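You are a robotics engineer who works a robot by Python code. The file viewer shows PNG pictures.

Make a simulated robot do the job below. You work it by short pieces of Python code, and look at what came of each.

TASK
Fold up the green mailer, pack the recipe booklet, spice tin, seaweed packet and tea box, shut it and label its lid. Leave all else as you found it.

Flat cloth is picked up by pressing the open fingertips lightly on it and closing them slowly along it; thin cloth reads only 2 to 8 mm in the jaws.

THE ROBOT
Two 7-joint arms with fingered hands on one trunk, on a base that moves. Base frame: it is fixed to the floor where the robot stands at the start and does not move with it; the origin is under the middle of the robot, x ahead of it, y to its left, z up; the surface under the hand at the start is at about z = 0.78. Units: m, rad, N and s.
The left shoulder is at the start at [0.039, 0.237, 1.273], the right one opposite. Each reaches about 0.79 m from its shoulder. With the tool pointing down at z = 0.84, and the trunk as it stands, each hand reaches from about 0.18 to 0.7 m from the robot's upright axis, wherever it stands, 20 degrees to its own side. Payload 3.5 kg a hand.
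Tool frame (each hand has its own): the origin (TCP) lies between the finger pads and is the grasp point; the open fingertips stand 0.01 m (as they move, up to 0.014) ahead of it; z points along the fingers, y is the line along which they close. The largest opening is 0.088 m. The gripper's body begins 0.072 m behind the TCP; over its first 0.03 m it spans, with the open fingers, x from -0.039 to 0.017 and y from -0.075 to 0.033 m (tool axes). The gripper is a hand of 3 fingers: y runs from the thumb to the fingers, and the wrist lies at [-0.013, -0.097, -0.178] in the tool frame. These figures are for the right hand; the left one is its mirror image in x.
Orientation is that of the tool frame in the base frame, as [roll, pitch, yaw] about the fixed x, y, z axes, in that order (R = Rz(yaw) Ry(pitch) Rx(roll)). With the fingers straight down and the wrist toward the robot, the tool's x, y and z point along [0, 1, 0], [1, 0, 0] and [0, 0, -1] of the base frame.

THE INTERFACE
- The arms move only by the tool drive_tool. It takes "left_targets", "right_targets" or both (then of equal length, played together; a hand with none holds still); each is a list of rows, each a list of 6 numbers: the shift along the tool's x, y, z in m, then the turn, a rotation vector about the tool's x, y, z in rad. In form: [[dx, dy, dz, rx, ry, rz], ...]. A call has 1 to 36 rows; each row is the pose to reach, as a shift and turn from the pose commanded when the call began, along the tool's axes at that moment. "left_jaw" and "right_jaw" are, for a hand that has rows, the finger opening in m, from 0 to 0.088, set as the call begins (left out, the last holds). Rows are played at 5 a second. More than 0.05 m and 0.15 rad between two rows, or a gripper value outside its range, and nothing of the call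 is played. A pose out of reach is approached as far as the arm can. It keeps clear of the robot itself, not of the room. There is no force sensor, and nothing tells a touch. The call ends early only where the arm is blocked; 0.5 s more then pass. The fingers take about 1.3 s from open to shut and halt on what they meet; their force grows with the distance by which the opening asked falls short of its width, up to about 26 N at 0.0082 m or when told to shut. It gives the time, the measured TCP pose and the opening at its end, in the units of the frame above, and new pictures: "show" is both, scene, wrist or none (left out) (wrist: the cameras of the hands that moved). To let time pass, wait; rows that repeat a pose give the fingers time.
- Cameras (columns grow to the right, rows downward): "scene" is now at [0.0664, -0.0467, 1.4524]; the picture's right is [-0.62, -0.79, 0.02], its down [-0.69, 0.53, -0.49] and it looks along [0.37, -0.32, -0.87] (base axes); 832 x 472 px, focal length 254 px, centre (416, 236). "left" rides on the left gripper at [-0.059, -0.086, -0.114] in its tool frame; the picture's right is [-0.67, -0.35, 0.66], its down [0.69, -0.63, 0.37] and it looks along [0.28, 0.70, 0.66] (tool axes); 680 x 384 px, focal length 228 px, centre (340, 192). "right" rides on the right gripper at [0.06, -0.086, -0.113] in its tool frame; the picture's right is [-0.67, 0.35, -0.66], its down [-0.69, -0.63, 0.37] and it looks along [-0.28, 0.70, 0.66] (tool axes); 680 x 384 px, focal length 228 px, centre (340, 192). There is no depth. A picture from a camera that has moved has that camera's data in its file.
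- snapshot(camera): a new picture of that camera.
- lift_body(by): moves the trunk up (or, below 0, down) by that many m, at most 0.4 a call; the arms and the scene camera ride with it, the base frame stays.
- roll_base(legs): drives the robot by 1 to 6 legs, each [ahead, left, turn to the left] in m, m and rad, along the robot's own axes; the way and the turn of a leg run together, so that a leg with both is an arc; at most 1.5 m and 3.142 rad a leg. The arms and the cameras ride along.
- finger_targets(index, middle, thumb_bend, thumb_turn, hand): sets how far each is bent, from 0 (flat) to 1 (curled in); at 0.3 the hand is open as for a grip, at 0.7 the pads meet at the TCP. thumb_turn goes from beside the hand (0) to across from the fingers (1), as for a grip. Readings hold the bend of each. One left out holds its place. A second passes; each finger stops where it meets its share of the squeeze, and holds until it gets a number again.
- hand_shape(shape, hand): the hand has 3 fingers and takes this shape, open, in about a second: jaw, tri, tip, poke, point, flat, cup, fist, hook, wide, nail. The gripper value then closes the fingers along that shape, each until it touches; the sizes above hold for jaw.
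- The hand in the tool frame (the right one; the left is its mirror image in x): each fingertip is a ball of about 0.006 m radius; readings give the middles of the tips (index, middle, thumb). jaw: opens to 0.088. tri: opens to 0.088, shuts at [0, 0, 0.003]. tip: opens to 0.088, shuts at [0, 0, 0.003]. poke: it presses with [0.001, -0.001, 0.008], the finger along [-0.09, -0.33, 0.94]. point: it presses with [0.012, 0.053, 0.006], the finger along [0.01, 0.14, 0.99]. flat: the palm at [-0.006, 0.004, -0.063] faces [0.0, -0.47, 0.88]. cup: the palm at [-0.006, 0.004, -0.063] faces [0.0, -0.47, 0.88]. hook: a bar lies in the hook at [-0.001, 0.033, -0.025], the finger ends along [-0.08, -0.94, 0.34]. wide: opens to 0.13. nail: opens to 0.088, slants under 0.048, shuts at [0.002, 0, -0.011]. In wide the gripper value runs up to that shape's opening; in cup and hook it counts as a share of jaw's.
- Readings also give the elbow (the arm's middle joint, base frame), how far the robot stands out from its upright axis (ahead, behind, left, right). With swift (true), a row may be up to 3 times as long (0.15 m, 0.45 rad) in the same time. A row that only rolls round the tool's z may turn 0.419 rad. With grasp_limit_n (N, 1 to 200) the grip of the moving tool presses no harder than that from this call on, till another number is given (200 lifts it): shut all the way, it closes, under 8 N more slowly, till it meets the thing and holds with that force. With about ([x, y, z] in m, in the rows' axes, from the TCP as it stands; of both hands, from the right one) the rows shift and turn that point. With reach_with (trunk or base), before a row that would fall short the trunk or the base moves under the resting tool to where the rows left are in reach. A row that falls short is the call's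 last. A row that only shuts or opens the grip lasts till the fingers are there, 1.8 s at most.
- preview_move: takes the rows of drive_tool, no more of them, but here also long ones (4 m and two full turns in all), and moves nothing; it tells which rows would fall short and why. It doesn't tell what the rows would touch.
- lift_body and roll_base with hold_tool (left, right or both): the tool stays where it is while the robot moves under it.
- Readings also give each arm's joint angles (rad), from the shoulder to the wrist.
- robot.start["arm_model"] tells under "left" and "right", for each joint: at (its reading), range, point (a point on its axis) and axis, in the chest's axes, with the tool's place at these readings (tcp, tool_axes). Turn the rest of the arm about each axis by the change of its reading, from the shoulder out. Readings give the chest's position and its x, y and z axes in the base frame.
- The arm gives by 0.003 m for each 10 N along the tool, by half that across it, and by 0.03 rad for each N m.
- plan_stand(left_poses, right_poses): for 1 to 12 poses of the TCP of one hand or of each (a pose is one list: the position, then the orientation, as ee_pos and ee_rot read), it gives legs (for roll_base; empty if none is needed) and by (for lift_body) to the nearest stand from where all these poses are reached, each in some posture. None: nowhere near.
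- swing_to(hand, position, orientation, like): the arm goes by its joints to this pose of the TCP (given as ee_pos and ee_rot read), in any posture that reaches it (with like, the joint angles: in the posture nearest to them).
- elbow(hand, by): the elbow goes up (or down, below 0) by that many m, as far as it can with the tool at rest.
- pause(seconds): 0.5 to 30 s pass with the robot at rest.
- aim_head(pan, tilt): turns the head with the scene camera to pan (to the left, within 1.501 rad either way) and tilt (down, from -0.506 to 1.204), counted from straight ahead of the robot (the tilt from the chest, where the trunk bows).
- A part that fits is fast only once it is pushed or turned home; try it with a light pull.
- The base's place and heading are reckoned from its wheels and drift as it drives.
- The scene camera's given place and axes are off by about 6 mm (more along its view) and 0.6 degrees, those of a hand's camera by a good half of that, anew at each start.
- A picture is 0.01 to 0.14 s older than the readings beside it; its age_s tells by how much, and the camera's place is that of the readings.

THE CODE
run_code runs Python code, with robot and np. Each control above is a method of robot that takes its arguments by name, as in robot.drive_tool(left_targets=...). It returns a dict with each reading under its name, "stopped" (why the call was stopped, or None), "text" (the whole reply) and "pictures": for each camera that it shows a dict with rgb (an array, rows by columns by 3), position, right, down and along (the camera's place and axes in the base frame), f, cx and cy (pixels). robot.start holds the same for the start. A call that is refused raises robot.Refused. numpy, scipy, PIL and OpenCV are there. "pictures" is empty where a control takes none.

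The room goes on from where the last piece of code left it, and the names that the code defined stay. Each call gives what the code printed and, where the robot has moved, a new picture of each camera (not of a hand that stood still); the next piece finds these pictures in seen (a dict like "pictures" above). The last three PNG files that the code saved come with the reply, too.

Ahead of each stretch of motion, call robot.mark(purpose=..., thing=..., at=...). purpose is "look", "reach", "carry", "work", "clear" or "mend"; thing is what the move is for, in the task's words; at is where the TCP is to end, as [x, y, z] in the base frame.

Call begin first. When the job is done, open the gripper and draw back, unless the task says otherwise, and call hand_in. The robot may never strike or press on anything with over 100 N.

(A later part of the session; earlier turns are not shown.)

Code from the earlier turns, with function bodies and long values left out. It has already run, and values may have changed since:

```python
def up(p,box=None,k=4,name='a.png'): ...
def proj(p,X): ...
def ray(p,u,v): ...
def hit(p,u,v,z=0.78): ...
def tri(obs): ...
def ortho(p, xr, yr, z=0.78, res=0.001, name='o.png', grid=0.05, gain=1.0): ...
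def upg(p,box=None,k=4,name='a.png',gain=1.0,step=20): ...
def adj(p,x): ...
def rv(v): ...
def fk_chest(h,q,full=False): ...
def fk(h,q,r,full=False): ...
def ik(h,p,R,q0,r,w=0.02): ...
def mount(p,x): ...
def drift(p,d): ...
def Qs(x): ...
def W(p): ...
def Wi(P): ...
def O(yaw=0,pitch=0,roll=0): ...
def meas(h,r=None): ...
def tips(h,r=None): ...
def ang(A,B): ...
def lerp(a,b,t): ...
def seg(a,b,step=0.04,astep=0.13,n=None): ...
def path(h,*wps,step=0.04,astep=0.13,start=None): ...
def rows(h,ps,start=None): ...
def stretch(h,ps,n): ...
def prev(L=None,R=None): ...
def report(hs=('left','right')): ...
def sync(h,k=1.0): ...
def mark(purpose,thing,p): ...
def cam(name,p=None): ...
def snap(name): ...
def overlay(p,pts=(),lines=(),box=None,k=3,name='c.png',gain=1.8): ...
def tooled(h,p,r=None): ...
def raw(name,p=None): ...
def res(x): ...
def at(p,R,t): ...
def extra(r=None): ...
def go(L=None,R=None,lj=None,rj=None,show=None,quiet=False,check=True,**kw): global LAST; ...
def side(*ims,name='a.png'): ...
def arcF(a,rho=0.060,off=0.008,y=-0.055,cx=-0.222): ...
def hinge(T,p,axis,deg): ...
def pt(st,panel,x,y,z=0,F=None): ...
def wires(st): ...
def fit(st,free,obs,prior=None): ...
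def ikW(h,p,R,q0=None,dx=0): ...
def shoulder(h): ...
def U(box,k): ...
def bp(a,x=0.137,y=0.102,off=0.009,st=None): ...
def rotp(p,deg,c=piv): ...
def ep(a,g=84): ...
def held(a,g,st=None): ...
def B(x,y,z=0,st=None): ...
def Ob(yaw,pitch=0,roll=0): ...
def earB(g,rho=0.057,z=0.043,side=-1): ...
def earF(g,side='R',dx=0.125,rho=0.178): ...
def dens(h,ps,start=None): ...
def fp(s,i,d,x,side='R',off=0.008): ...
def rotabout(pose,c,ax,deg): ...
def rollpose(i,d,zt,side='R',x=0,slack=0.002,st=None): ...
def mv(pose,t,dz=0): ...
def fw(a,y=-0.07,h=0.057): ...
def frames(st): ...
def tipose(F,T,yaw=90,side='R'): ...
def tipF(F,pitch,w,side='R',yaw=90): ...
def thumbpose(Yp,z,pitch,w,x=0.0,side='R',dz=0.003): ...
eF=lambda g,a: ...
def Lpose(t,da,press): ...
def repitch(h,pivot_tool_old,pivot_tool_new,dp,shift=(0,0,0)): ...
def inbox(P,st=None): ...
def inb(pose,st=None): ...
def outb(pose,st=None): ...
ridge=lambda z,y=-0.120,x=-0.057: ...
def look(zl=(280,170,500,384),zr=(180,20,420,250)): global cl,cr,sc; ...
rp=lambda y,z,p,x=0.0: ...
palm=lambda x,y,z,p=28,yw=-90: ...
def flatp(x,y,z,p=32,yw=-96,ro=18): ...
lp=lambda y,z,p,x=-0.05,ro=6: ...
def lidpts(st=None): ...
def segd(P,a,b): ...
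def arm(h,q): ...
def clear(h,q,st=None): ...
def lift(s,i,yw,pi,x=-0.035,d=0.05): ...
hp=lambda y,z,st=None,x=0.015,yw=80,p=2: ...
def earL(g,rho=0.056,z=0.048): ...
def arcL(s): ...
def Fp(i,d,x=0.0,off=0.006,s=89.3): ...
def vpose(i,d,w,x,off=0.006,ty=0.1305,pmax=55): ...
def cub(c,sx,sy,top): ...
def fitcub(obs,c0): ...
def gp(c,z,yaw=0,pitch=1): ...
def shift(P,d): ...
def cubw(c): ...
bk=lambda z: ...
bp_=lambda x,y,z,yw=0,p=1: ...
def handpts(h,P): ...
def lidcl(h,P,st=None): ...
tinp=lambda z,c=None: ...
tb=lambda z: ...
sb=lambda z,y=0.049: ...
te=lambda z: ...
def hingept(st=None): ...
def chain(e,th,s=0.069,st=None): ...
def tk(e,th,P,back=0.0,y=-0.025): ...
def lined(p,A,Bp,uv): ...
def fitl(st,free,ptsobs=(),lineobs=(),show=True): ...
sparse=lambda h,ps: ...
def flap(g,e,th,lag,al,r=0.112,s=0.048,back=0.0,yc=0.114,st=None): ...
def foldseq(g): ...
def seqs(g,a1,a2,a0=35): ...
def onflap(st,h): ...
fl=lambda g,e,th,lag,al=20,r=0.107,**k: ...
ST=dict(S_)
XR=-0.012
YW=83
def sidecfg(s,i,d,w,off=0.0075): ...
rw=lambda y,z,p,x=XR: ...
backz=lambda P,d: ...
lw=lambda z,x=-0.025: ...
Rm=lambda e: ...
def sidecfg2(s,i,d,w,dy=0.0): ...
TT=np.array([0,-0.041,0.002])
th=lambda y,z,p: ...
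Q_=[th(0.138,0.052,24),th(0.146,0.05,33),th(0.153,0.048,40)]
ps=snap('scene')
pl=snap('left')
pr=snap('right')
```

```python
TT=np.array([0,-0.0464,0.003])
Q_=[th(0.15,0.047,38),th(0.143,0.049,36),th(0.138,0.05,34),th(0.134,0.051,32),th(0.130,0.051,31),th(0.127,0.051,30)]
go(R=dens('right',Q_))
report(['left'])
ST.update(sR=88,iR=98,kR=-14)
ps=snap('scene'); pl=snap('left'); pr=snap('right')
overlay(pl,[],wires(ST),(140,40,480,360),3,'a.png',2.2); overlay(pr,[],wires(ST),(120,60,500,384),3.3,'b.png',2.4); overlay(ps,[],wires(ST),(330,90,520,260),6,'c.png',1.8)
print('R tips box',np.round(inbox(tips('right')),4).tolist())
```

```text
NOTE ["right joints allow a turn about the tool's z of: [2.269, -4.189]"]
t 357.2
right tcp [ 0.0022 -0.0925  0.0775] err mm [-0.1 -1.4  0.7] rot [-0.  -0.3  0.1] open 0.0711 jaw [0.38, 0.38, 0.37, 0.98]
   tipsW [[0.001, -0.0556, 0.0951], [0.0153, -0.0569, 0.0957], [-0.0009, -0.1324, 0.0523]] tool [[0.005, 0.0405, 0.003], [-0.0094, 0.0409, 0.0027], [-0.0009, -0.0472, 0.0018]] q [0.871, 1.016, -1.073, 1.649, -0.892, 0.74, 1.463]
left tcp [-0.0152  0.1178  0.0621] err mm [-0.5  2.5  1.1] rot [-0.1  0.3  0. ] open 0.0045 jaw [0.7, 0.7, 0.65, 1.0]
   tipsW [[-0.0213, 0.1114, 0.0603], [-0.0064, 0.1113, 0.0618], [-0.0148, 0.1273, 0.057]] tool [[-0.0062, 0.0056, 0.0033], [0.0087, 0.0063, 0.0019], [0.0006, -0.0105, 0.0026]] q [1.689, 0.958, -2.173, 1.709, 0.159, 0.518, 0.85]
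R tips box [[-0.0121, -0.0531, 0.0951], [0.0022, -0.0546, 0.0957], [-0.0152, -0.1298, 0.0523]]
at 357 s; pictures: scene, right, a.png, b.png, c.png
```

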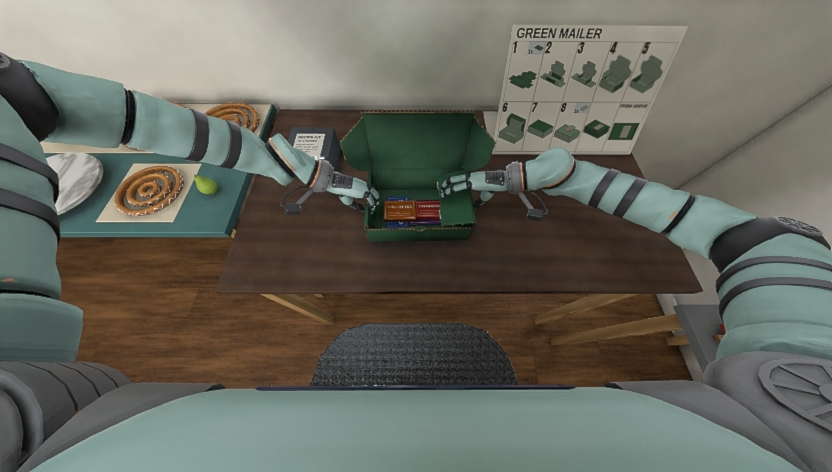

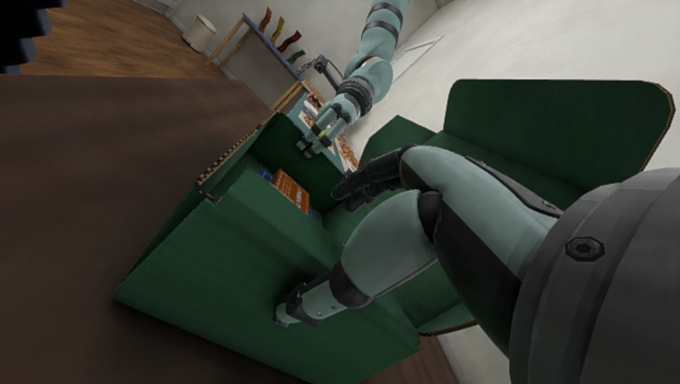

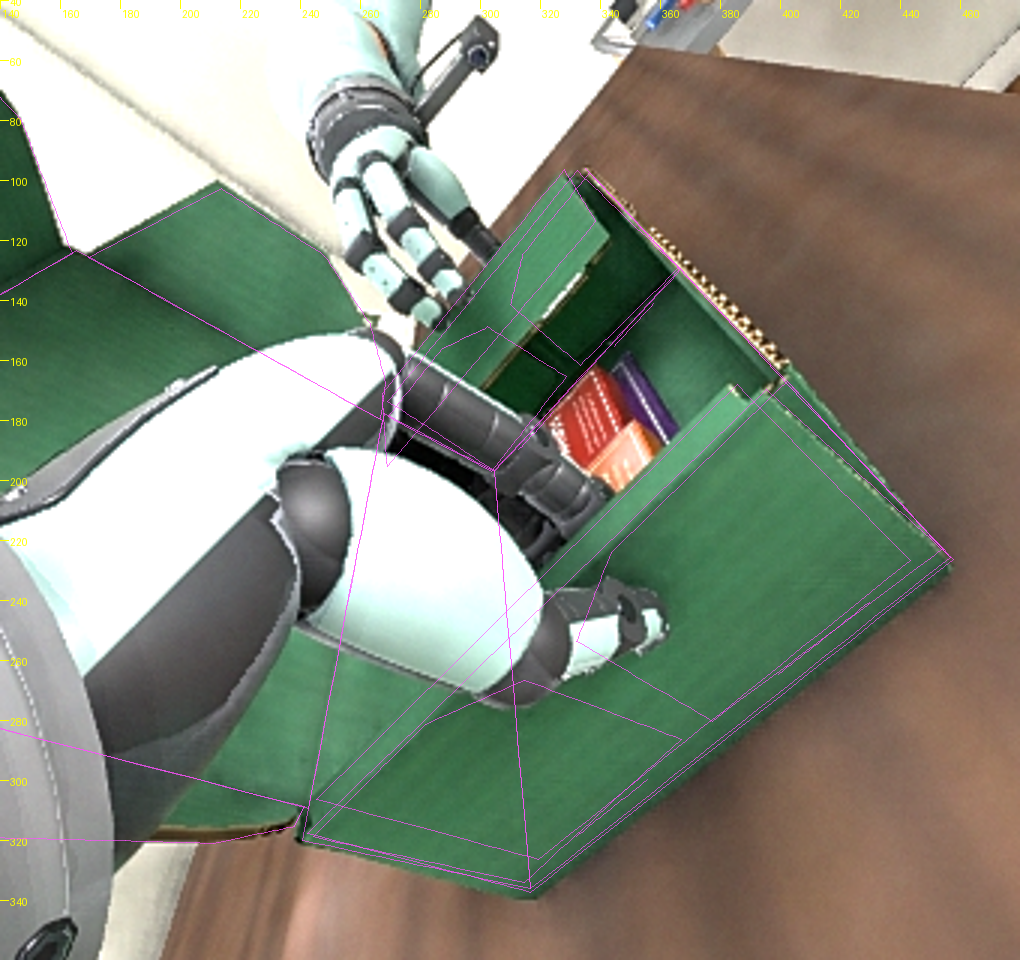

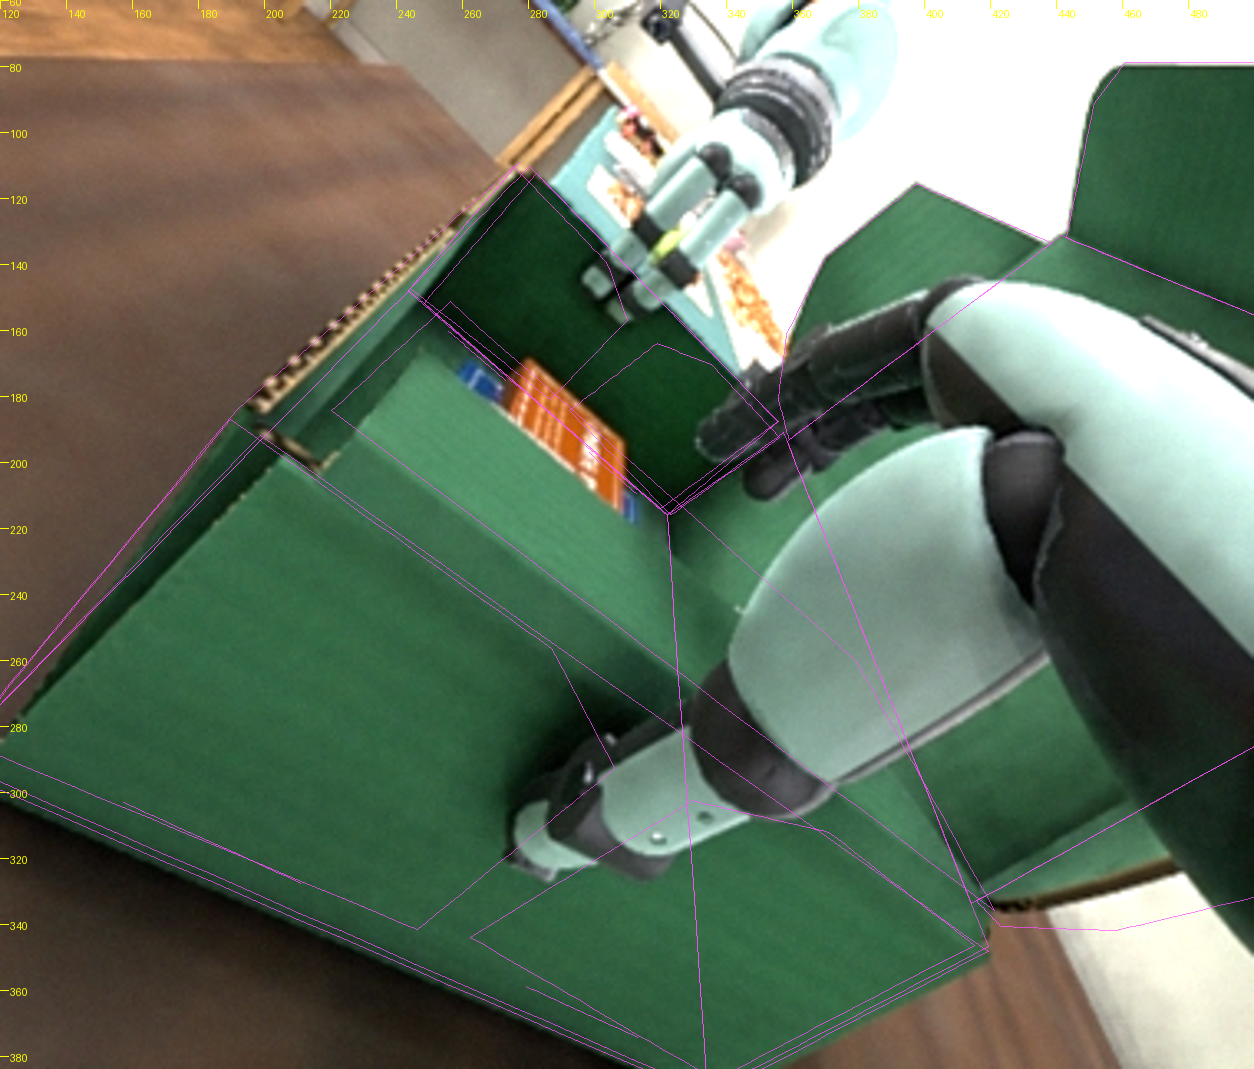

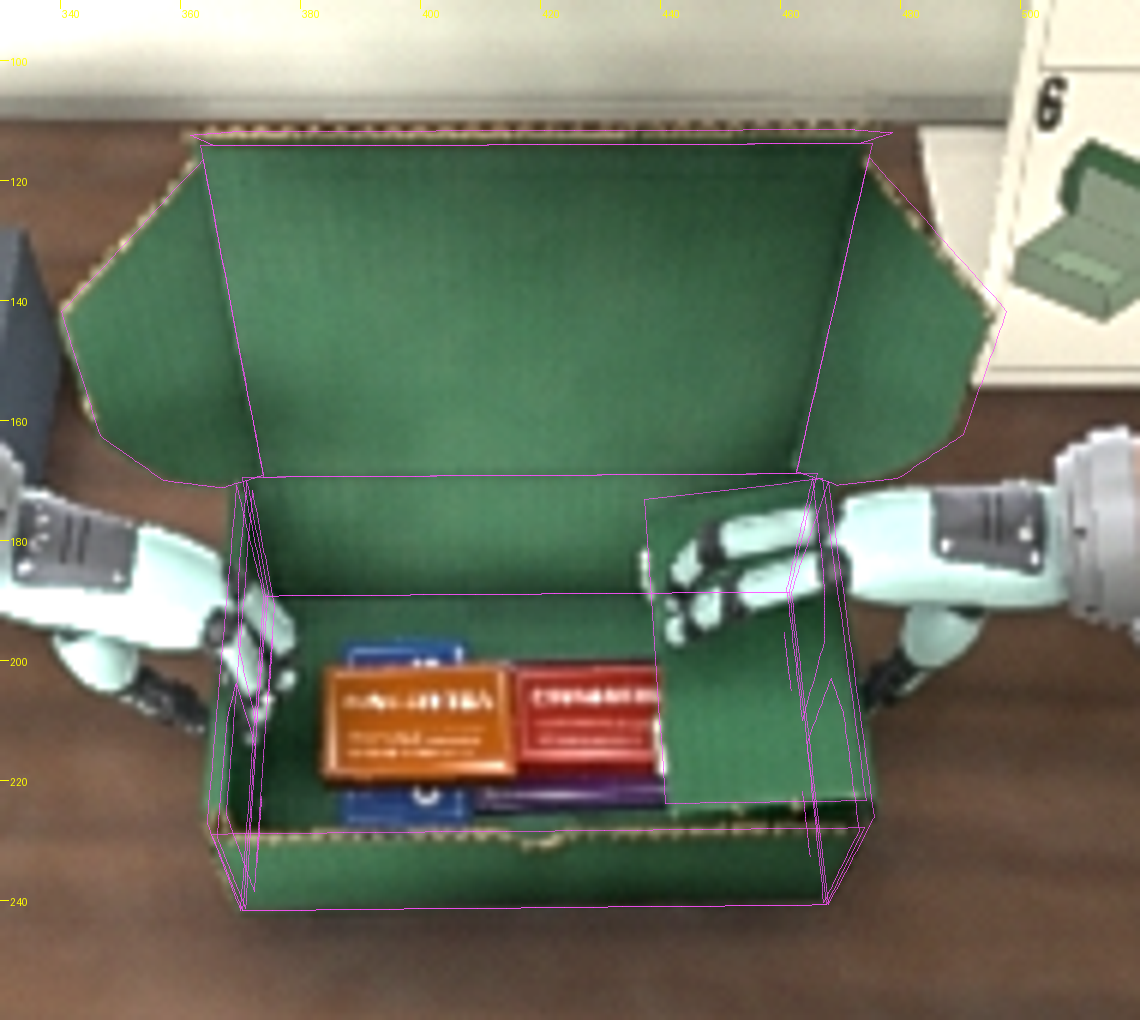

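```python
Q_=[sidecfg2(90,i,d,0.06,0.0035) for i,d in[(92,0.055),(102,0.056),(112,0.057),(121,0.058),(129,0.059)]]
for P in Q_: print(inb(P)[0].round(4),inbox(P[0]+P[1]@[0,-0.037,0.002]).round(4),inbox(P[0]+P[1]@[0,0.036,0.003]).round(4))
go(R=dens('right',Q_),rj=0.06)
report(['left'])
ST.update(sR=89,iR=129,kR=-14)
ps=snap('scene'); pl=snap('left'); pr=snap('right')
overlay(pl,[],wires(ST),(240,60,440,240),5,'a.png',2.6); overlay(pr,[],wires(ST),(120,60,500,384),3.3,'b.png',2.4)
print('R tips box',np.round(inbox(tips('right')),4).tolist())
```

```text
[-0.014  -0.0937  0.0753] [-0.0181 -0.127   0.0596] [-0.0098 -0.0594  0.086 ]
[-0.014  -0.0928  0.0672] [-0.0182 -0.127   0.0537] [-0.0097 -0.058   0.0758]
[-0.014 -0.093  0.056] [-0.0182 -0.1269  0.0417] [-0.0098 -0.0583  0.0653]
[-0.014  -0.094   0.0443] [-0.0181 -0.1268  0.0276] [-0.0099 -0.06    0.0559]
[-0.014  -0.0955  0.0336] [-0.0179 -0.127   0.0145] [-0.01   -0.0625  0.0479]
NOTE ["right joints allow a turn about the tool's z of: [2.269, -4.189]"]
t 358.9
right tcp [-0.0005 -0.1024  0.0362] err mm [-0.2 -4.4  2.6] rot [-0.5 -0.1  0.1] open 0.0565 jaw [0.48, 0.47, 0.42, 1.0]
   tipsW [[-0.0025, -0.0743, 0.0455], [0.0117, -0.0737, 0.0488], [-0.0026, -0.1309, 0.0177]] tool [[0.0048, 0.0289, 0.0045], [-0.0092, 0.0323, 0.0026], [-0.0009, -0.0339, 0.0032]] q [0.843, 0.97, -1.11, 1.569, -0.913, 0.749, 1.4]
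left tcp [-0.0155  0.1176  0.0623] err mm [-0.8  2.4  1.3] rot [-0.1  0.2  0.1] open 0.0045 jaw [0.7, 0.7, 0.65, 1.0]
   tipsW [[-0.0216, 0.1113, 0.0605], [-0.0066, 0.1103, 0.0607], [-0.015, 0.1272, 0.0572]] tool [[-0.0062, 0.0056, 0.0033], [0.0087, 0.0069, 0.0033], [0.0006, -0.0105, 0.0026]] q [1.689, 0.958, -2.173, 1.707, 0.159, 0.52, 0.848]
R tips box [[-0.0158, -0.0718, 0.0455], [-0.0017, -0.0713, 0.0488], [-0.0168, -0.1284, 0.0177]]
at 359 s; pictures: scene, right, a.png, b.png
```

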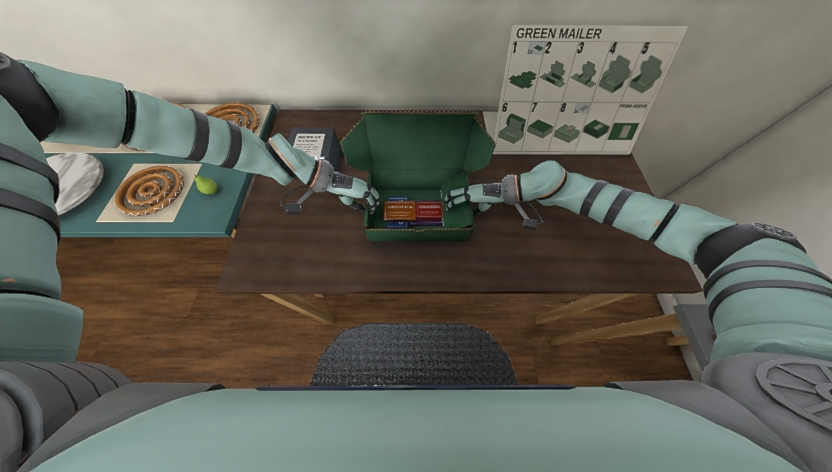

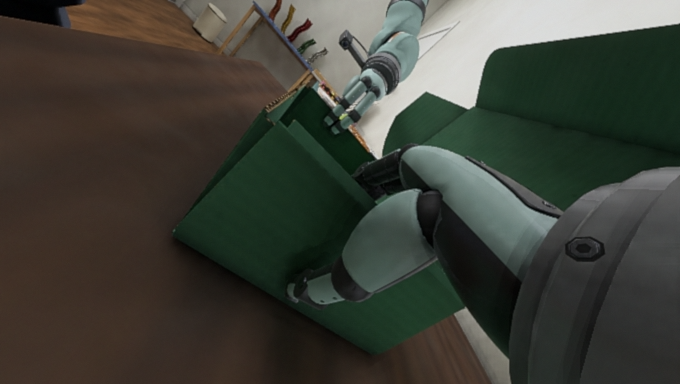

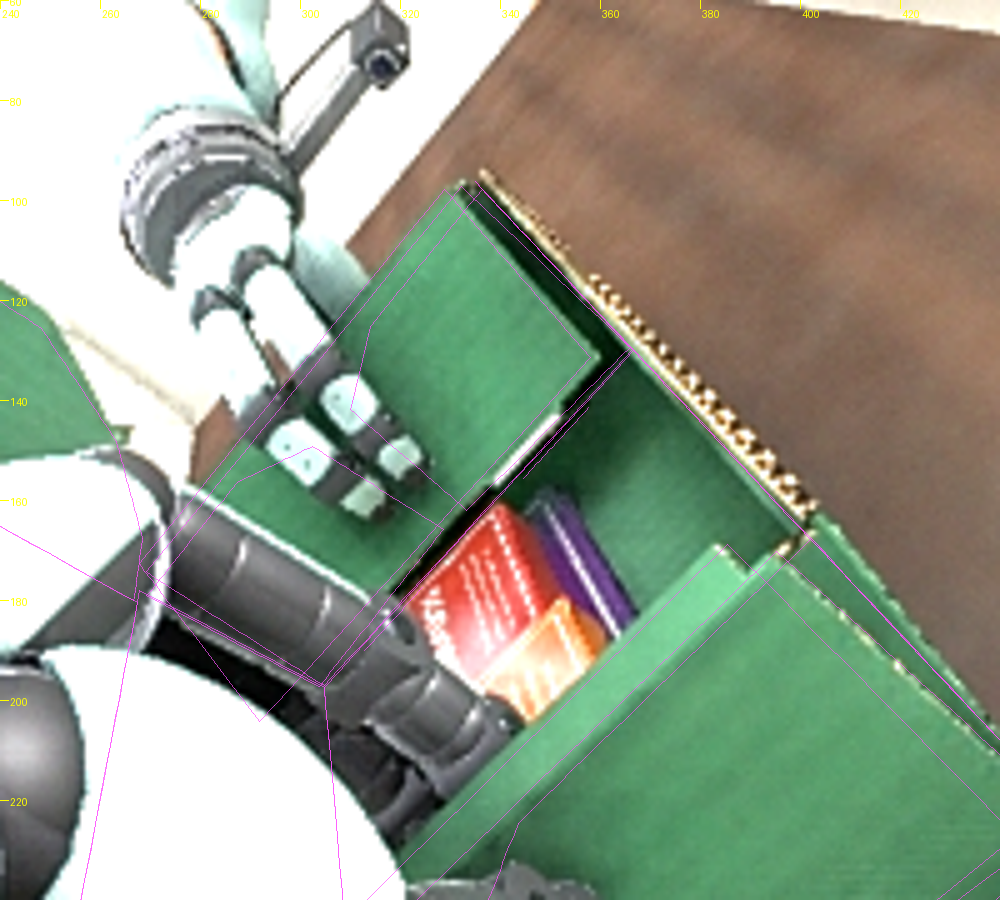

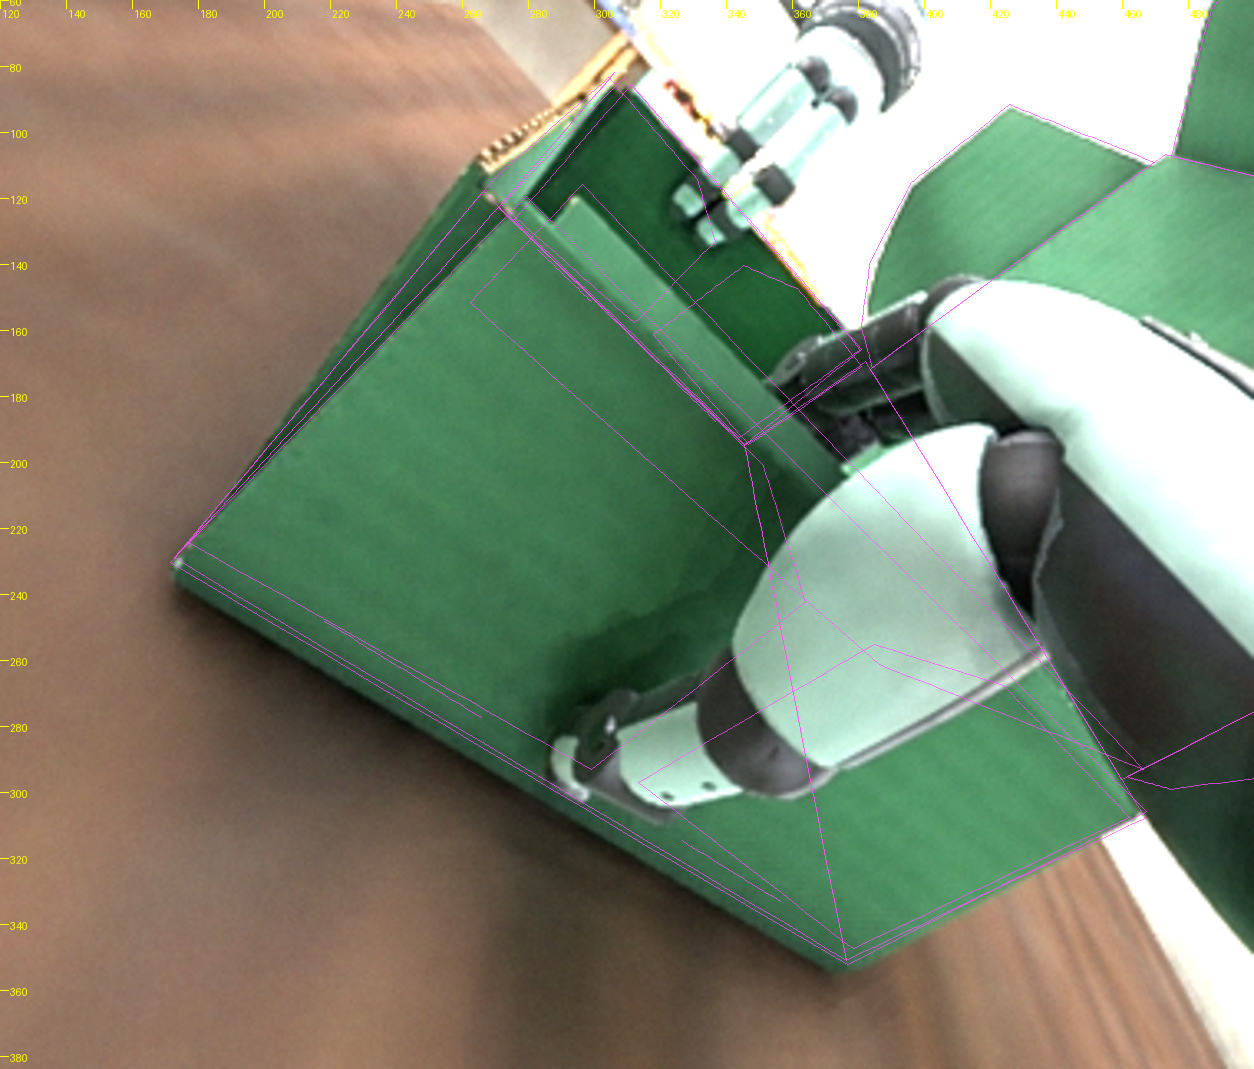

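```python
rw=lambda y,z,p,x=XR-0.002: outb((np.array([x,-y,z]),O(YW,p)))
C1=[rw(0.0985,0.0355,23),rw(0.1008,0.0335,17.5),rw(0.1030,0.031,12.5),rw(0.105,0.0287,9),rw(0.107,0.0266,6),rw(0.109,0.025,3),rw(0.111,0.0236,0.5)]
go(R=C1,rj=0.0,grasp_limit_n=200)
report(['left'])
ST.update(iR=165,kR=-18)
pl=snap('left'); pr=snap('right')
overlay(pl,[],wires(ST),(260,70,400,210),7,'a.png',2.8); upg(pr,(120,40,500,384),3,'b.png',2.4)
print('R tips box',np.round(inbox(tips('right')),4).tolist())
```

```text
NOTE ["right joints allow a turn about the tool's z of: [0.0, -4.712]"]
t 360.9
right tcp [ 0.0001 -0.1147  0.0216] err mm [ 0.1 -1.2 -2. ] rot [ 0.1 -0.2 -0.3] open 0.0196 jaw [0.7, 0.65, 0.6, 1.0]
   tipsW [[-0.004, -0.105, 0.0211], [0.0108, -0.1036, 0.0192], [-0.0007, -0.1291, 0.0203]] tool [[0.0051, 0.0092, 0.0006], [-0.0094, 0.0122, 0.0026], [-0.0008, -0.0144, 0.0011]] q [1.304, 0.995, -1.616, 1.681, -1.349, 0.6, 2.136]
left tcp [-0.0152  0.1182  0.0622] err mm [-0.6  2.9  1.2] rot [-0.1  0.3  0. ] open 0.0045 jaw [0.7, 0.7, 0.65, 1.0]
   tipsW [[-0.0213, 0.1118, 0.0604], [-0.0064, 0.1108, 0.0606], [-0.0148, 0.1277, 0.0571]] tool [[-0.0062, 0.0056, 0.0033], [0.0087, 0.0069, 0.0033], [0.0006, -0.0105, 0.0026]] q [1.689, 0.96, -2.175, 1.71, 0.159, 0.517, 0.848]
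R tips box [[-0.0178, -0.1024, 0.0211], [-0.003, -0.1012, 0.0192], [-0.0149, -0.1266, 0.0203]]
at 361 s; pictures: scene, right, a.png, b.png
```

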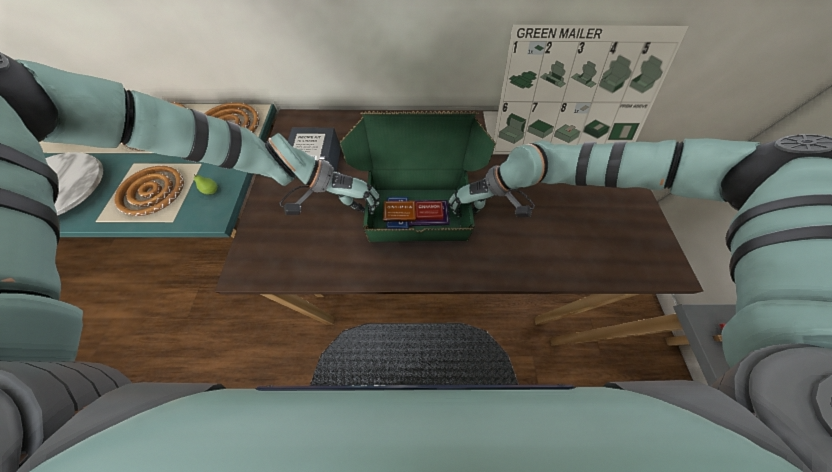

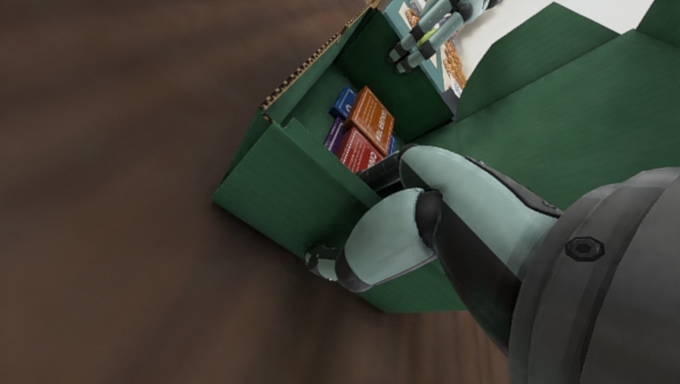

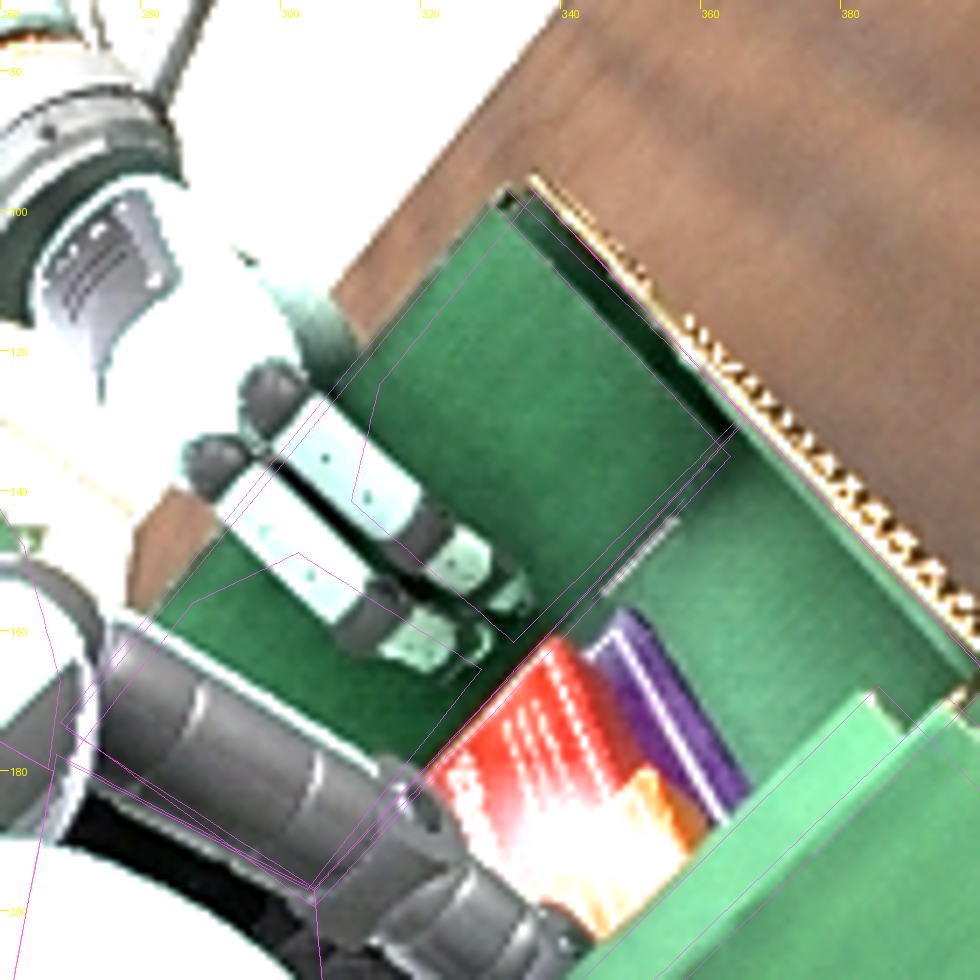

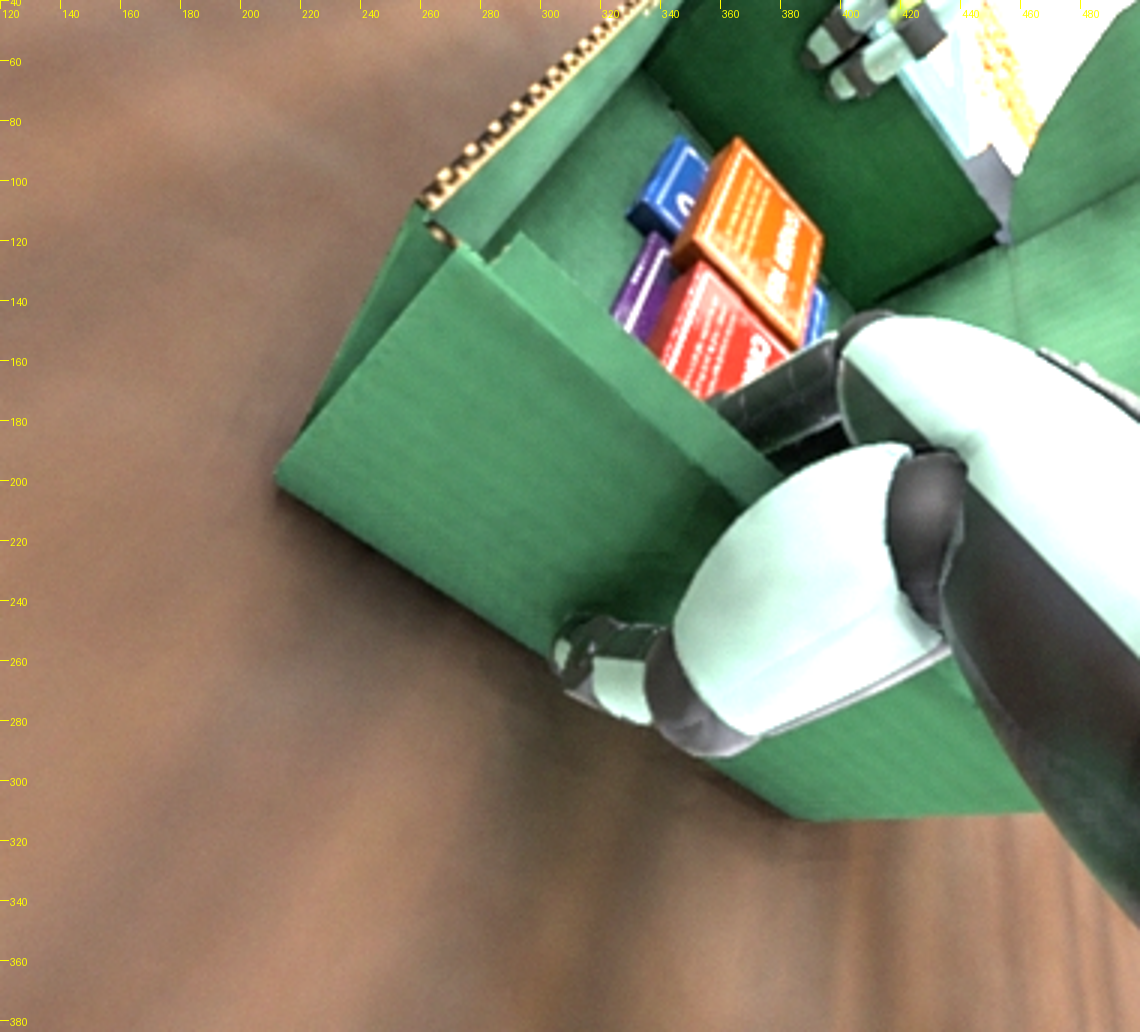

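```python
C2=[rw(y,z,p) for y,z,p in[(0.112,0.023,-1),(0.113,0.0226,-2.5),(0.114,0.0222,-4),(0.115,0.0218,-5.5),(0.116,0.0214,-7),(0.117,0.021,-8),(0.118,0.0208,-9)]]
print(lidcl('right',C2[-1]))
go(R=C2,rj=0.0)
report(['left'])
pl0=pl; pl=snap('left'); pr=snap('right')
upg(pl,(290,80,390,190),9,'a.png',2.8,10); upg(pr,(120,20,500,384),3,'b.png',2.4)
print('R tips box',np.round(inbox(tips('right')),4).tolist()); print('L tips box',np.round(inbox(tips('left')),4).tolist())
```

```text
[0.102 0.089 0.013 0.012 0.039 0.071 0.058 0.088]
NOTE ["right joints allow a turn about the tool's z of: [0.0, -4.887]"]
t 363.0
right tcp [-0.0004 -0.1201  0.0225] err mm [-0.5  0.4  1.7] rot [ 0.1 -0.2 -0.1] open 0.0091 jaw [0.71, 0.7, 0.64, 1.0]
   tipsW [[-0.008, -0.1155, 0.0208], [0.0092, -0.1141, 0.0196], [-0.0022, -0.1317, 0.0234]] tool [[0.008, 0.004, 0.0011], [-0.0089, 0.0074, 0.0018], [0.0005, -0.0117, 0.0009]] q [1.443, 0.937, -1.751, 1.681, -1.508, 0.661, 2.347]
left tcp [-0.0154  0.1169  0.062 ] err mm [-0.7  1.7  1. ] rot [-0.2  0.3  0. ] open 0.0045 jaw [0.7, 0.7, 0.65, 1.0]
   tipsW [[-0.0215, 0.1106, 0.0602], [-0.0066, 0.1096, 0.0605], [-0.015, 0.1265, 0.0569]] tool [[-0.0062, 0.0056, 0.0033], [0.0087, 0.0069, 0.0033], [0.0006, -0.0105, 0.0026]] q [1.688, 0.956, -2.171, 1.709, 0.161, 0.517, 0.85]
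R tips box [[-0.022, -0.1128, 0.0208], [-0.0048, -0.1117, 0.0196], [-0.0164, -0.1291, 0.0234]]
L tips box [[-0.0319, 0.1134, 0.0602], [-0.017, 0.1122, 0.0605], [-0.0252, 0.1292, 0.0569]]
at 363 s; pictures: scene, right, a.png, b.png
```

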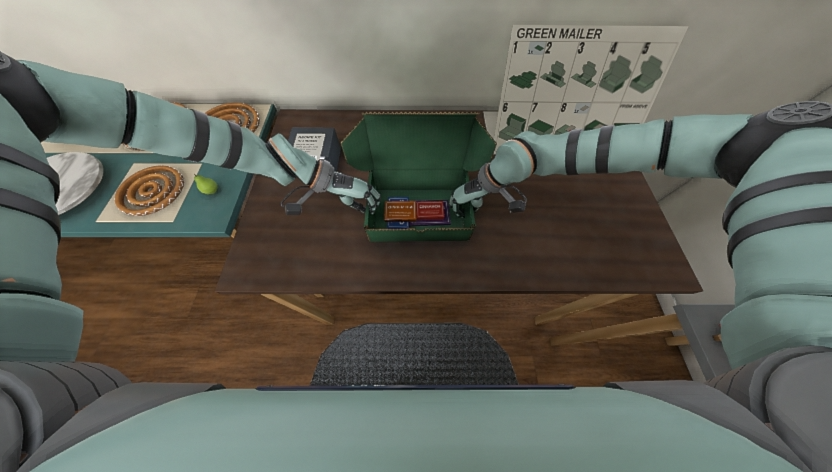

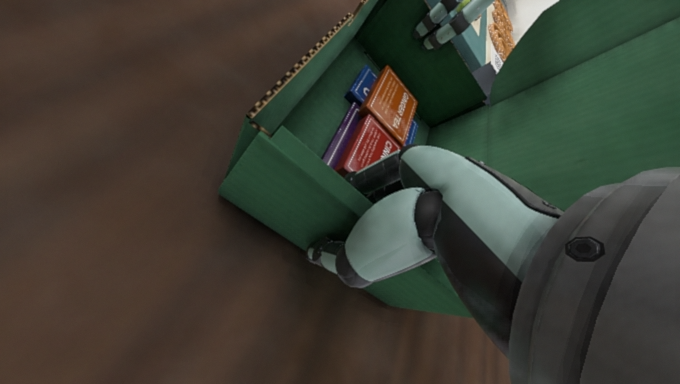

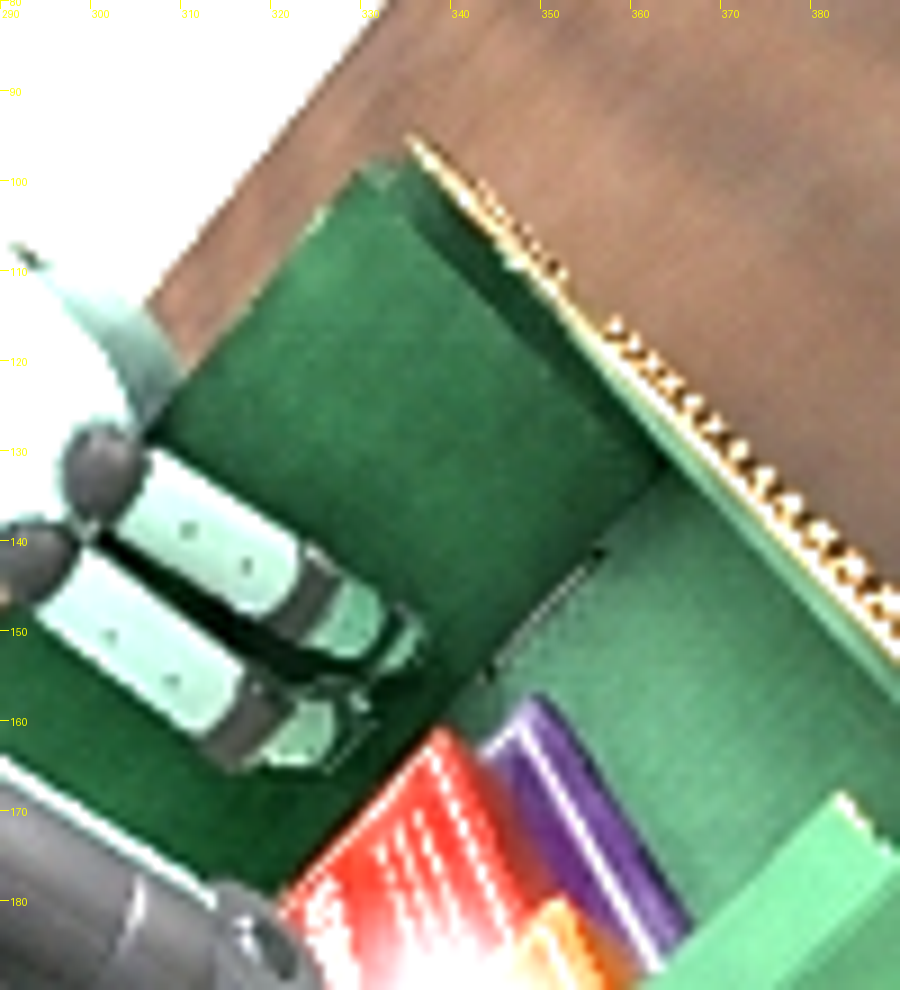

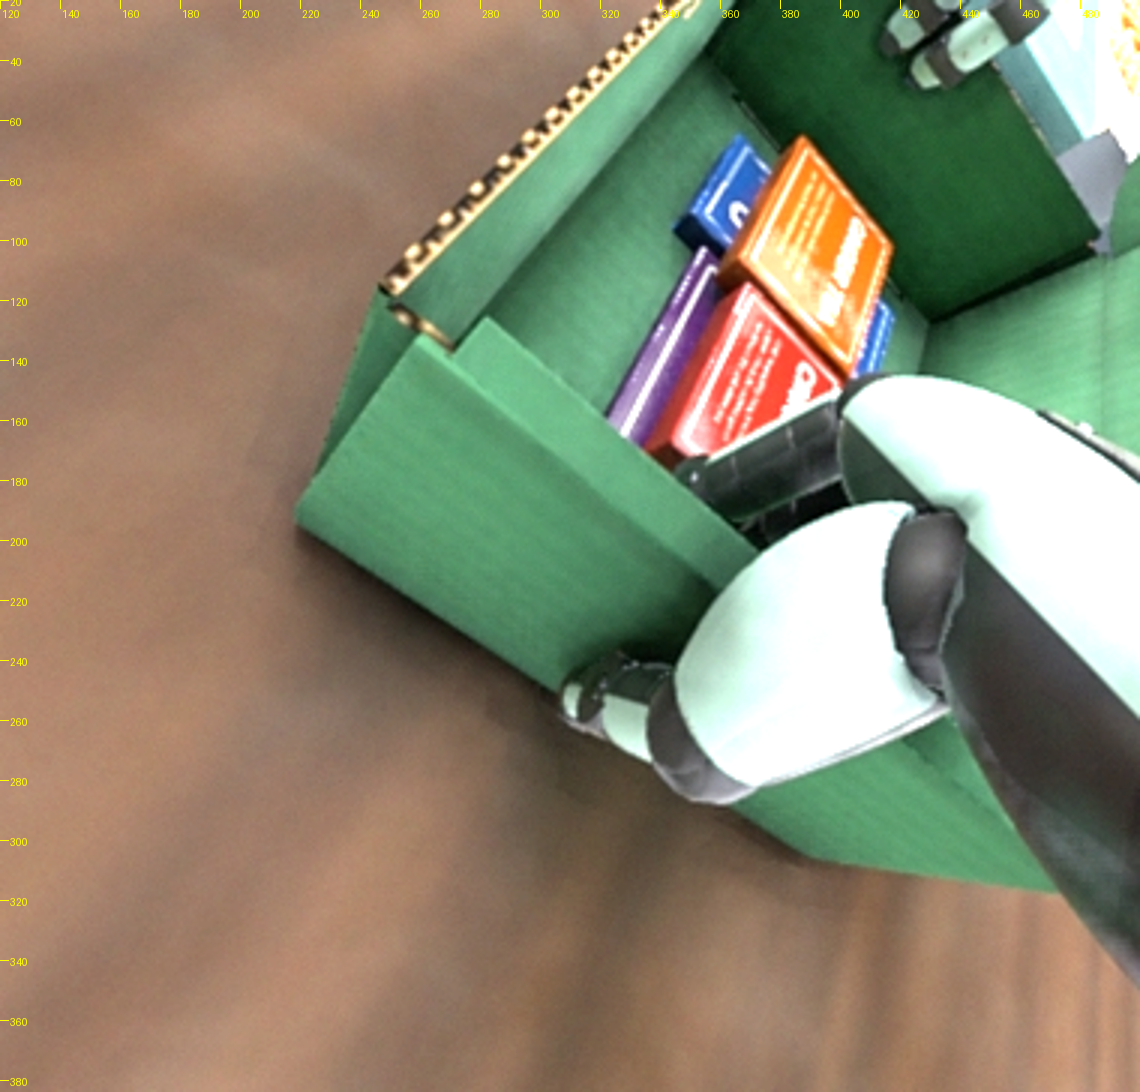

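```python
go(R=[rw(0.1195,0.018,-8),rw(0.1205,0.015,-7),rw(0.1205,0.012,-6),rw(0.1205,0.009,-5),rw(0.1205,0.0065,-5)])
report(['left'])
pl0=pl; pr0=pr; pl=snap('left'); pr=snap('right')
side(upg(pl0,(310,85,380,170),9,None,2.8,10),upg(pl,(310,85,380,170),9,None,2.8,10),name='a.png'); upg(pr,(160,20,500,320),3.5,'b.png',2.4)
print('R tips box',np.round(inbox(tips('right')),4).tolist())
```

```text
NOTE ["right joints allow a turn about the tool's z of: [0.0, -4.712]"]
t 364.4
right tcp [ 0.0011 -0.1213  0.0182] err mm [ 1.   1.7 11.7] rot [ 0.2 -0.5 -0.3] open 0.0101 jaw [0.72, 0.71, 0.64, 1.0]
   tipsW [[-0.0066, -0.1164, 0.0182], [0.0108, -0.1151, 0.0159], [-0.0001, -0.1316, 0.018]] tool [[0.0082, 0.004, -0.0004], [-0.0089, 0.0074, 0.0018], [0.0001, -0.0103, 0.0011]] q [1.372, 0.96, -1.691, 1.662, -1.433, 0.63, 2.236]
left tcp [-0.0157  0.1171  0.062 ] err mm [-1.1  1.8  1. ] rot [-0.2  0.2  0.1] open 0.0046 jaw [0.7, 0.7, 0.65, 1.0]
   tipsW [[-0.0218, 0.1108, 0.0602], [-0.0069, 0.1098, 0.0605], [-0.0157, 0.1254, 0.0579]] tool [[-0.0062, 0.0056, 0.0033], [0.0087, 0.0069, 0.0033], [0.0002, -0.009, 0.0019]] q [1.684, 0.951, -2.169, 1.698, 0.161, 0.522, 0.848]
R tips box [[-0.0206, -0.1138, 0.0182], [-0.0032, -0.1128, 0.0159], [-0.0144, -0.1291, 0.018]]
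at 364 s; pictures: scene, right, a.png, b.png
```

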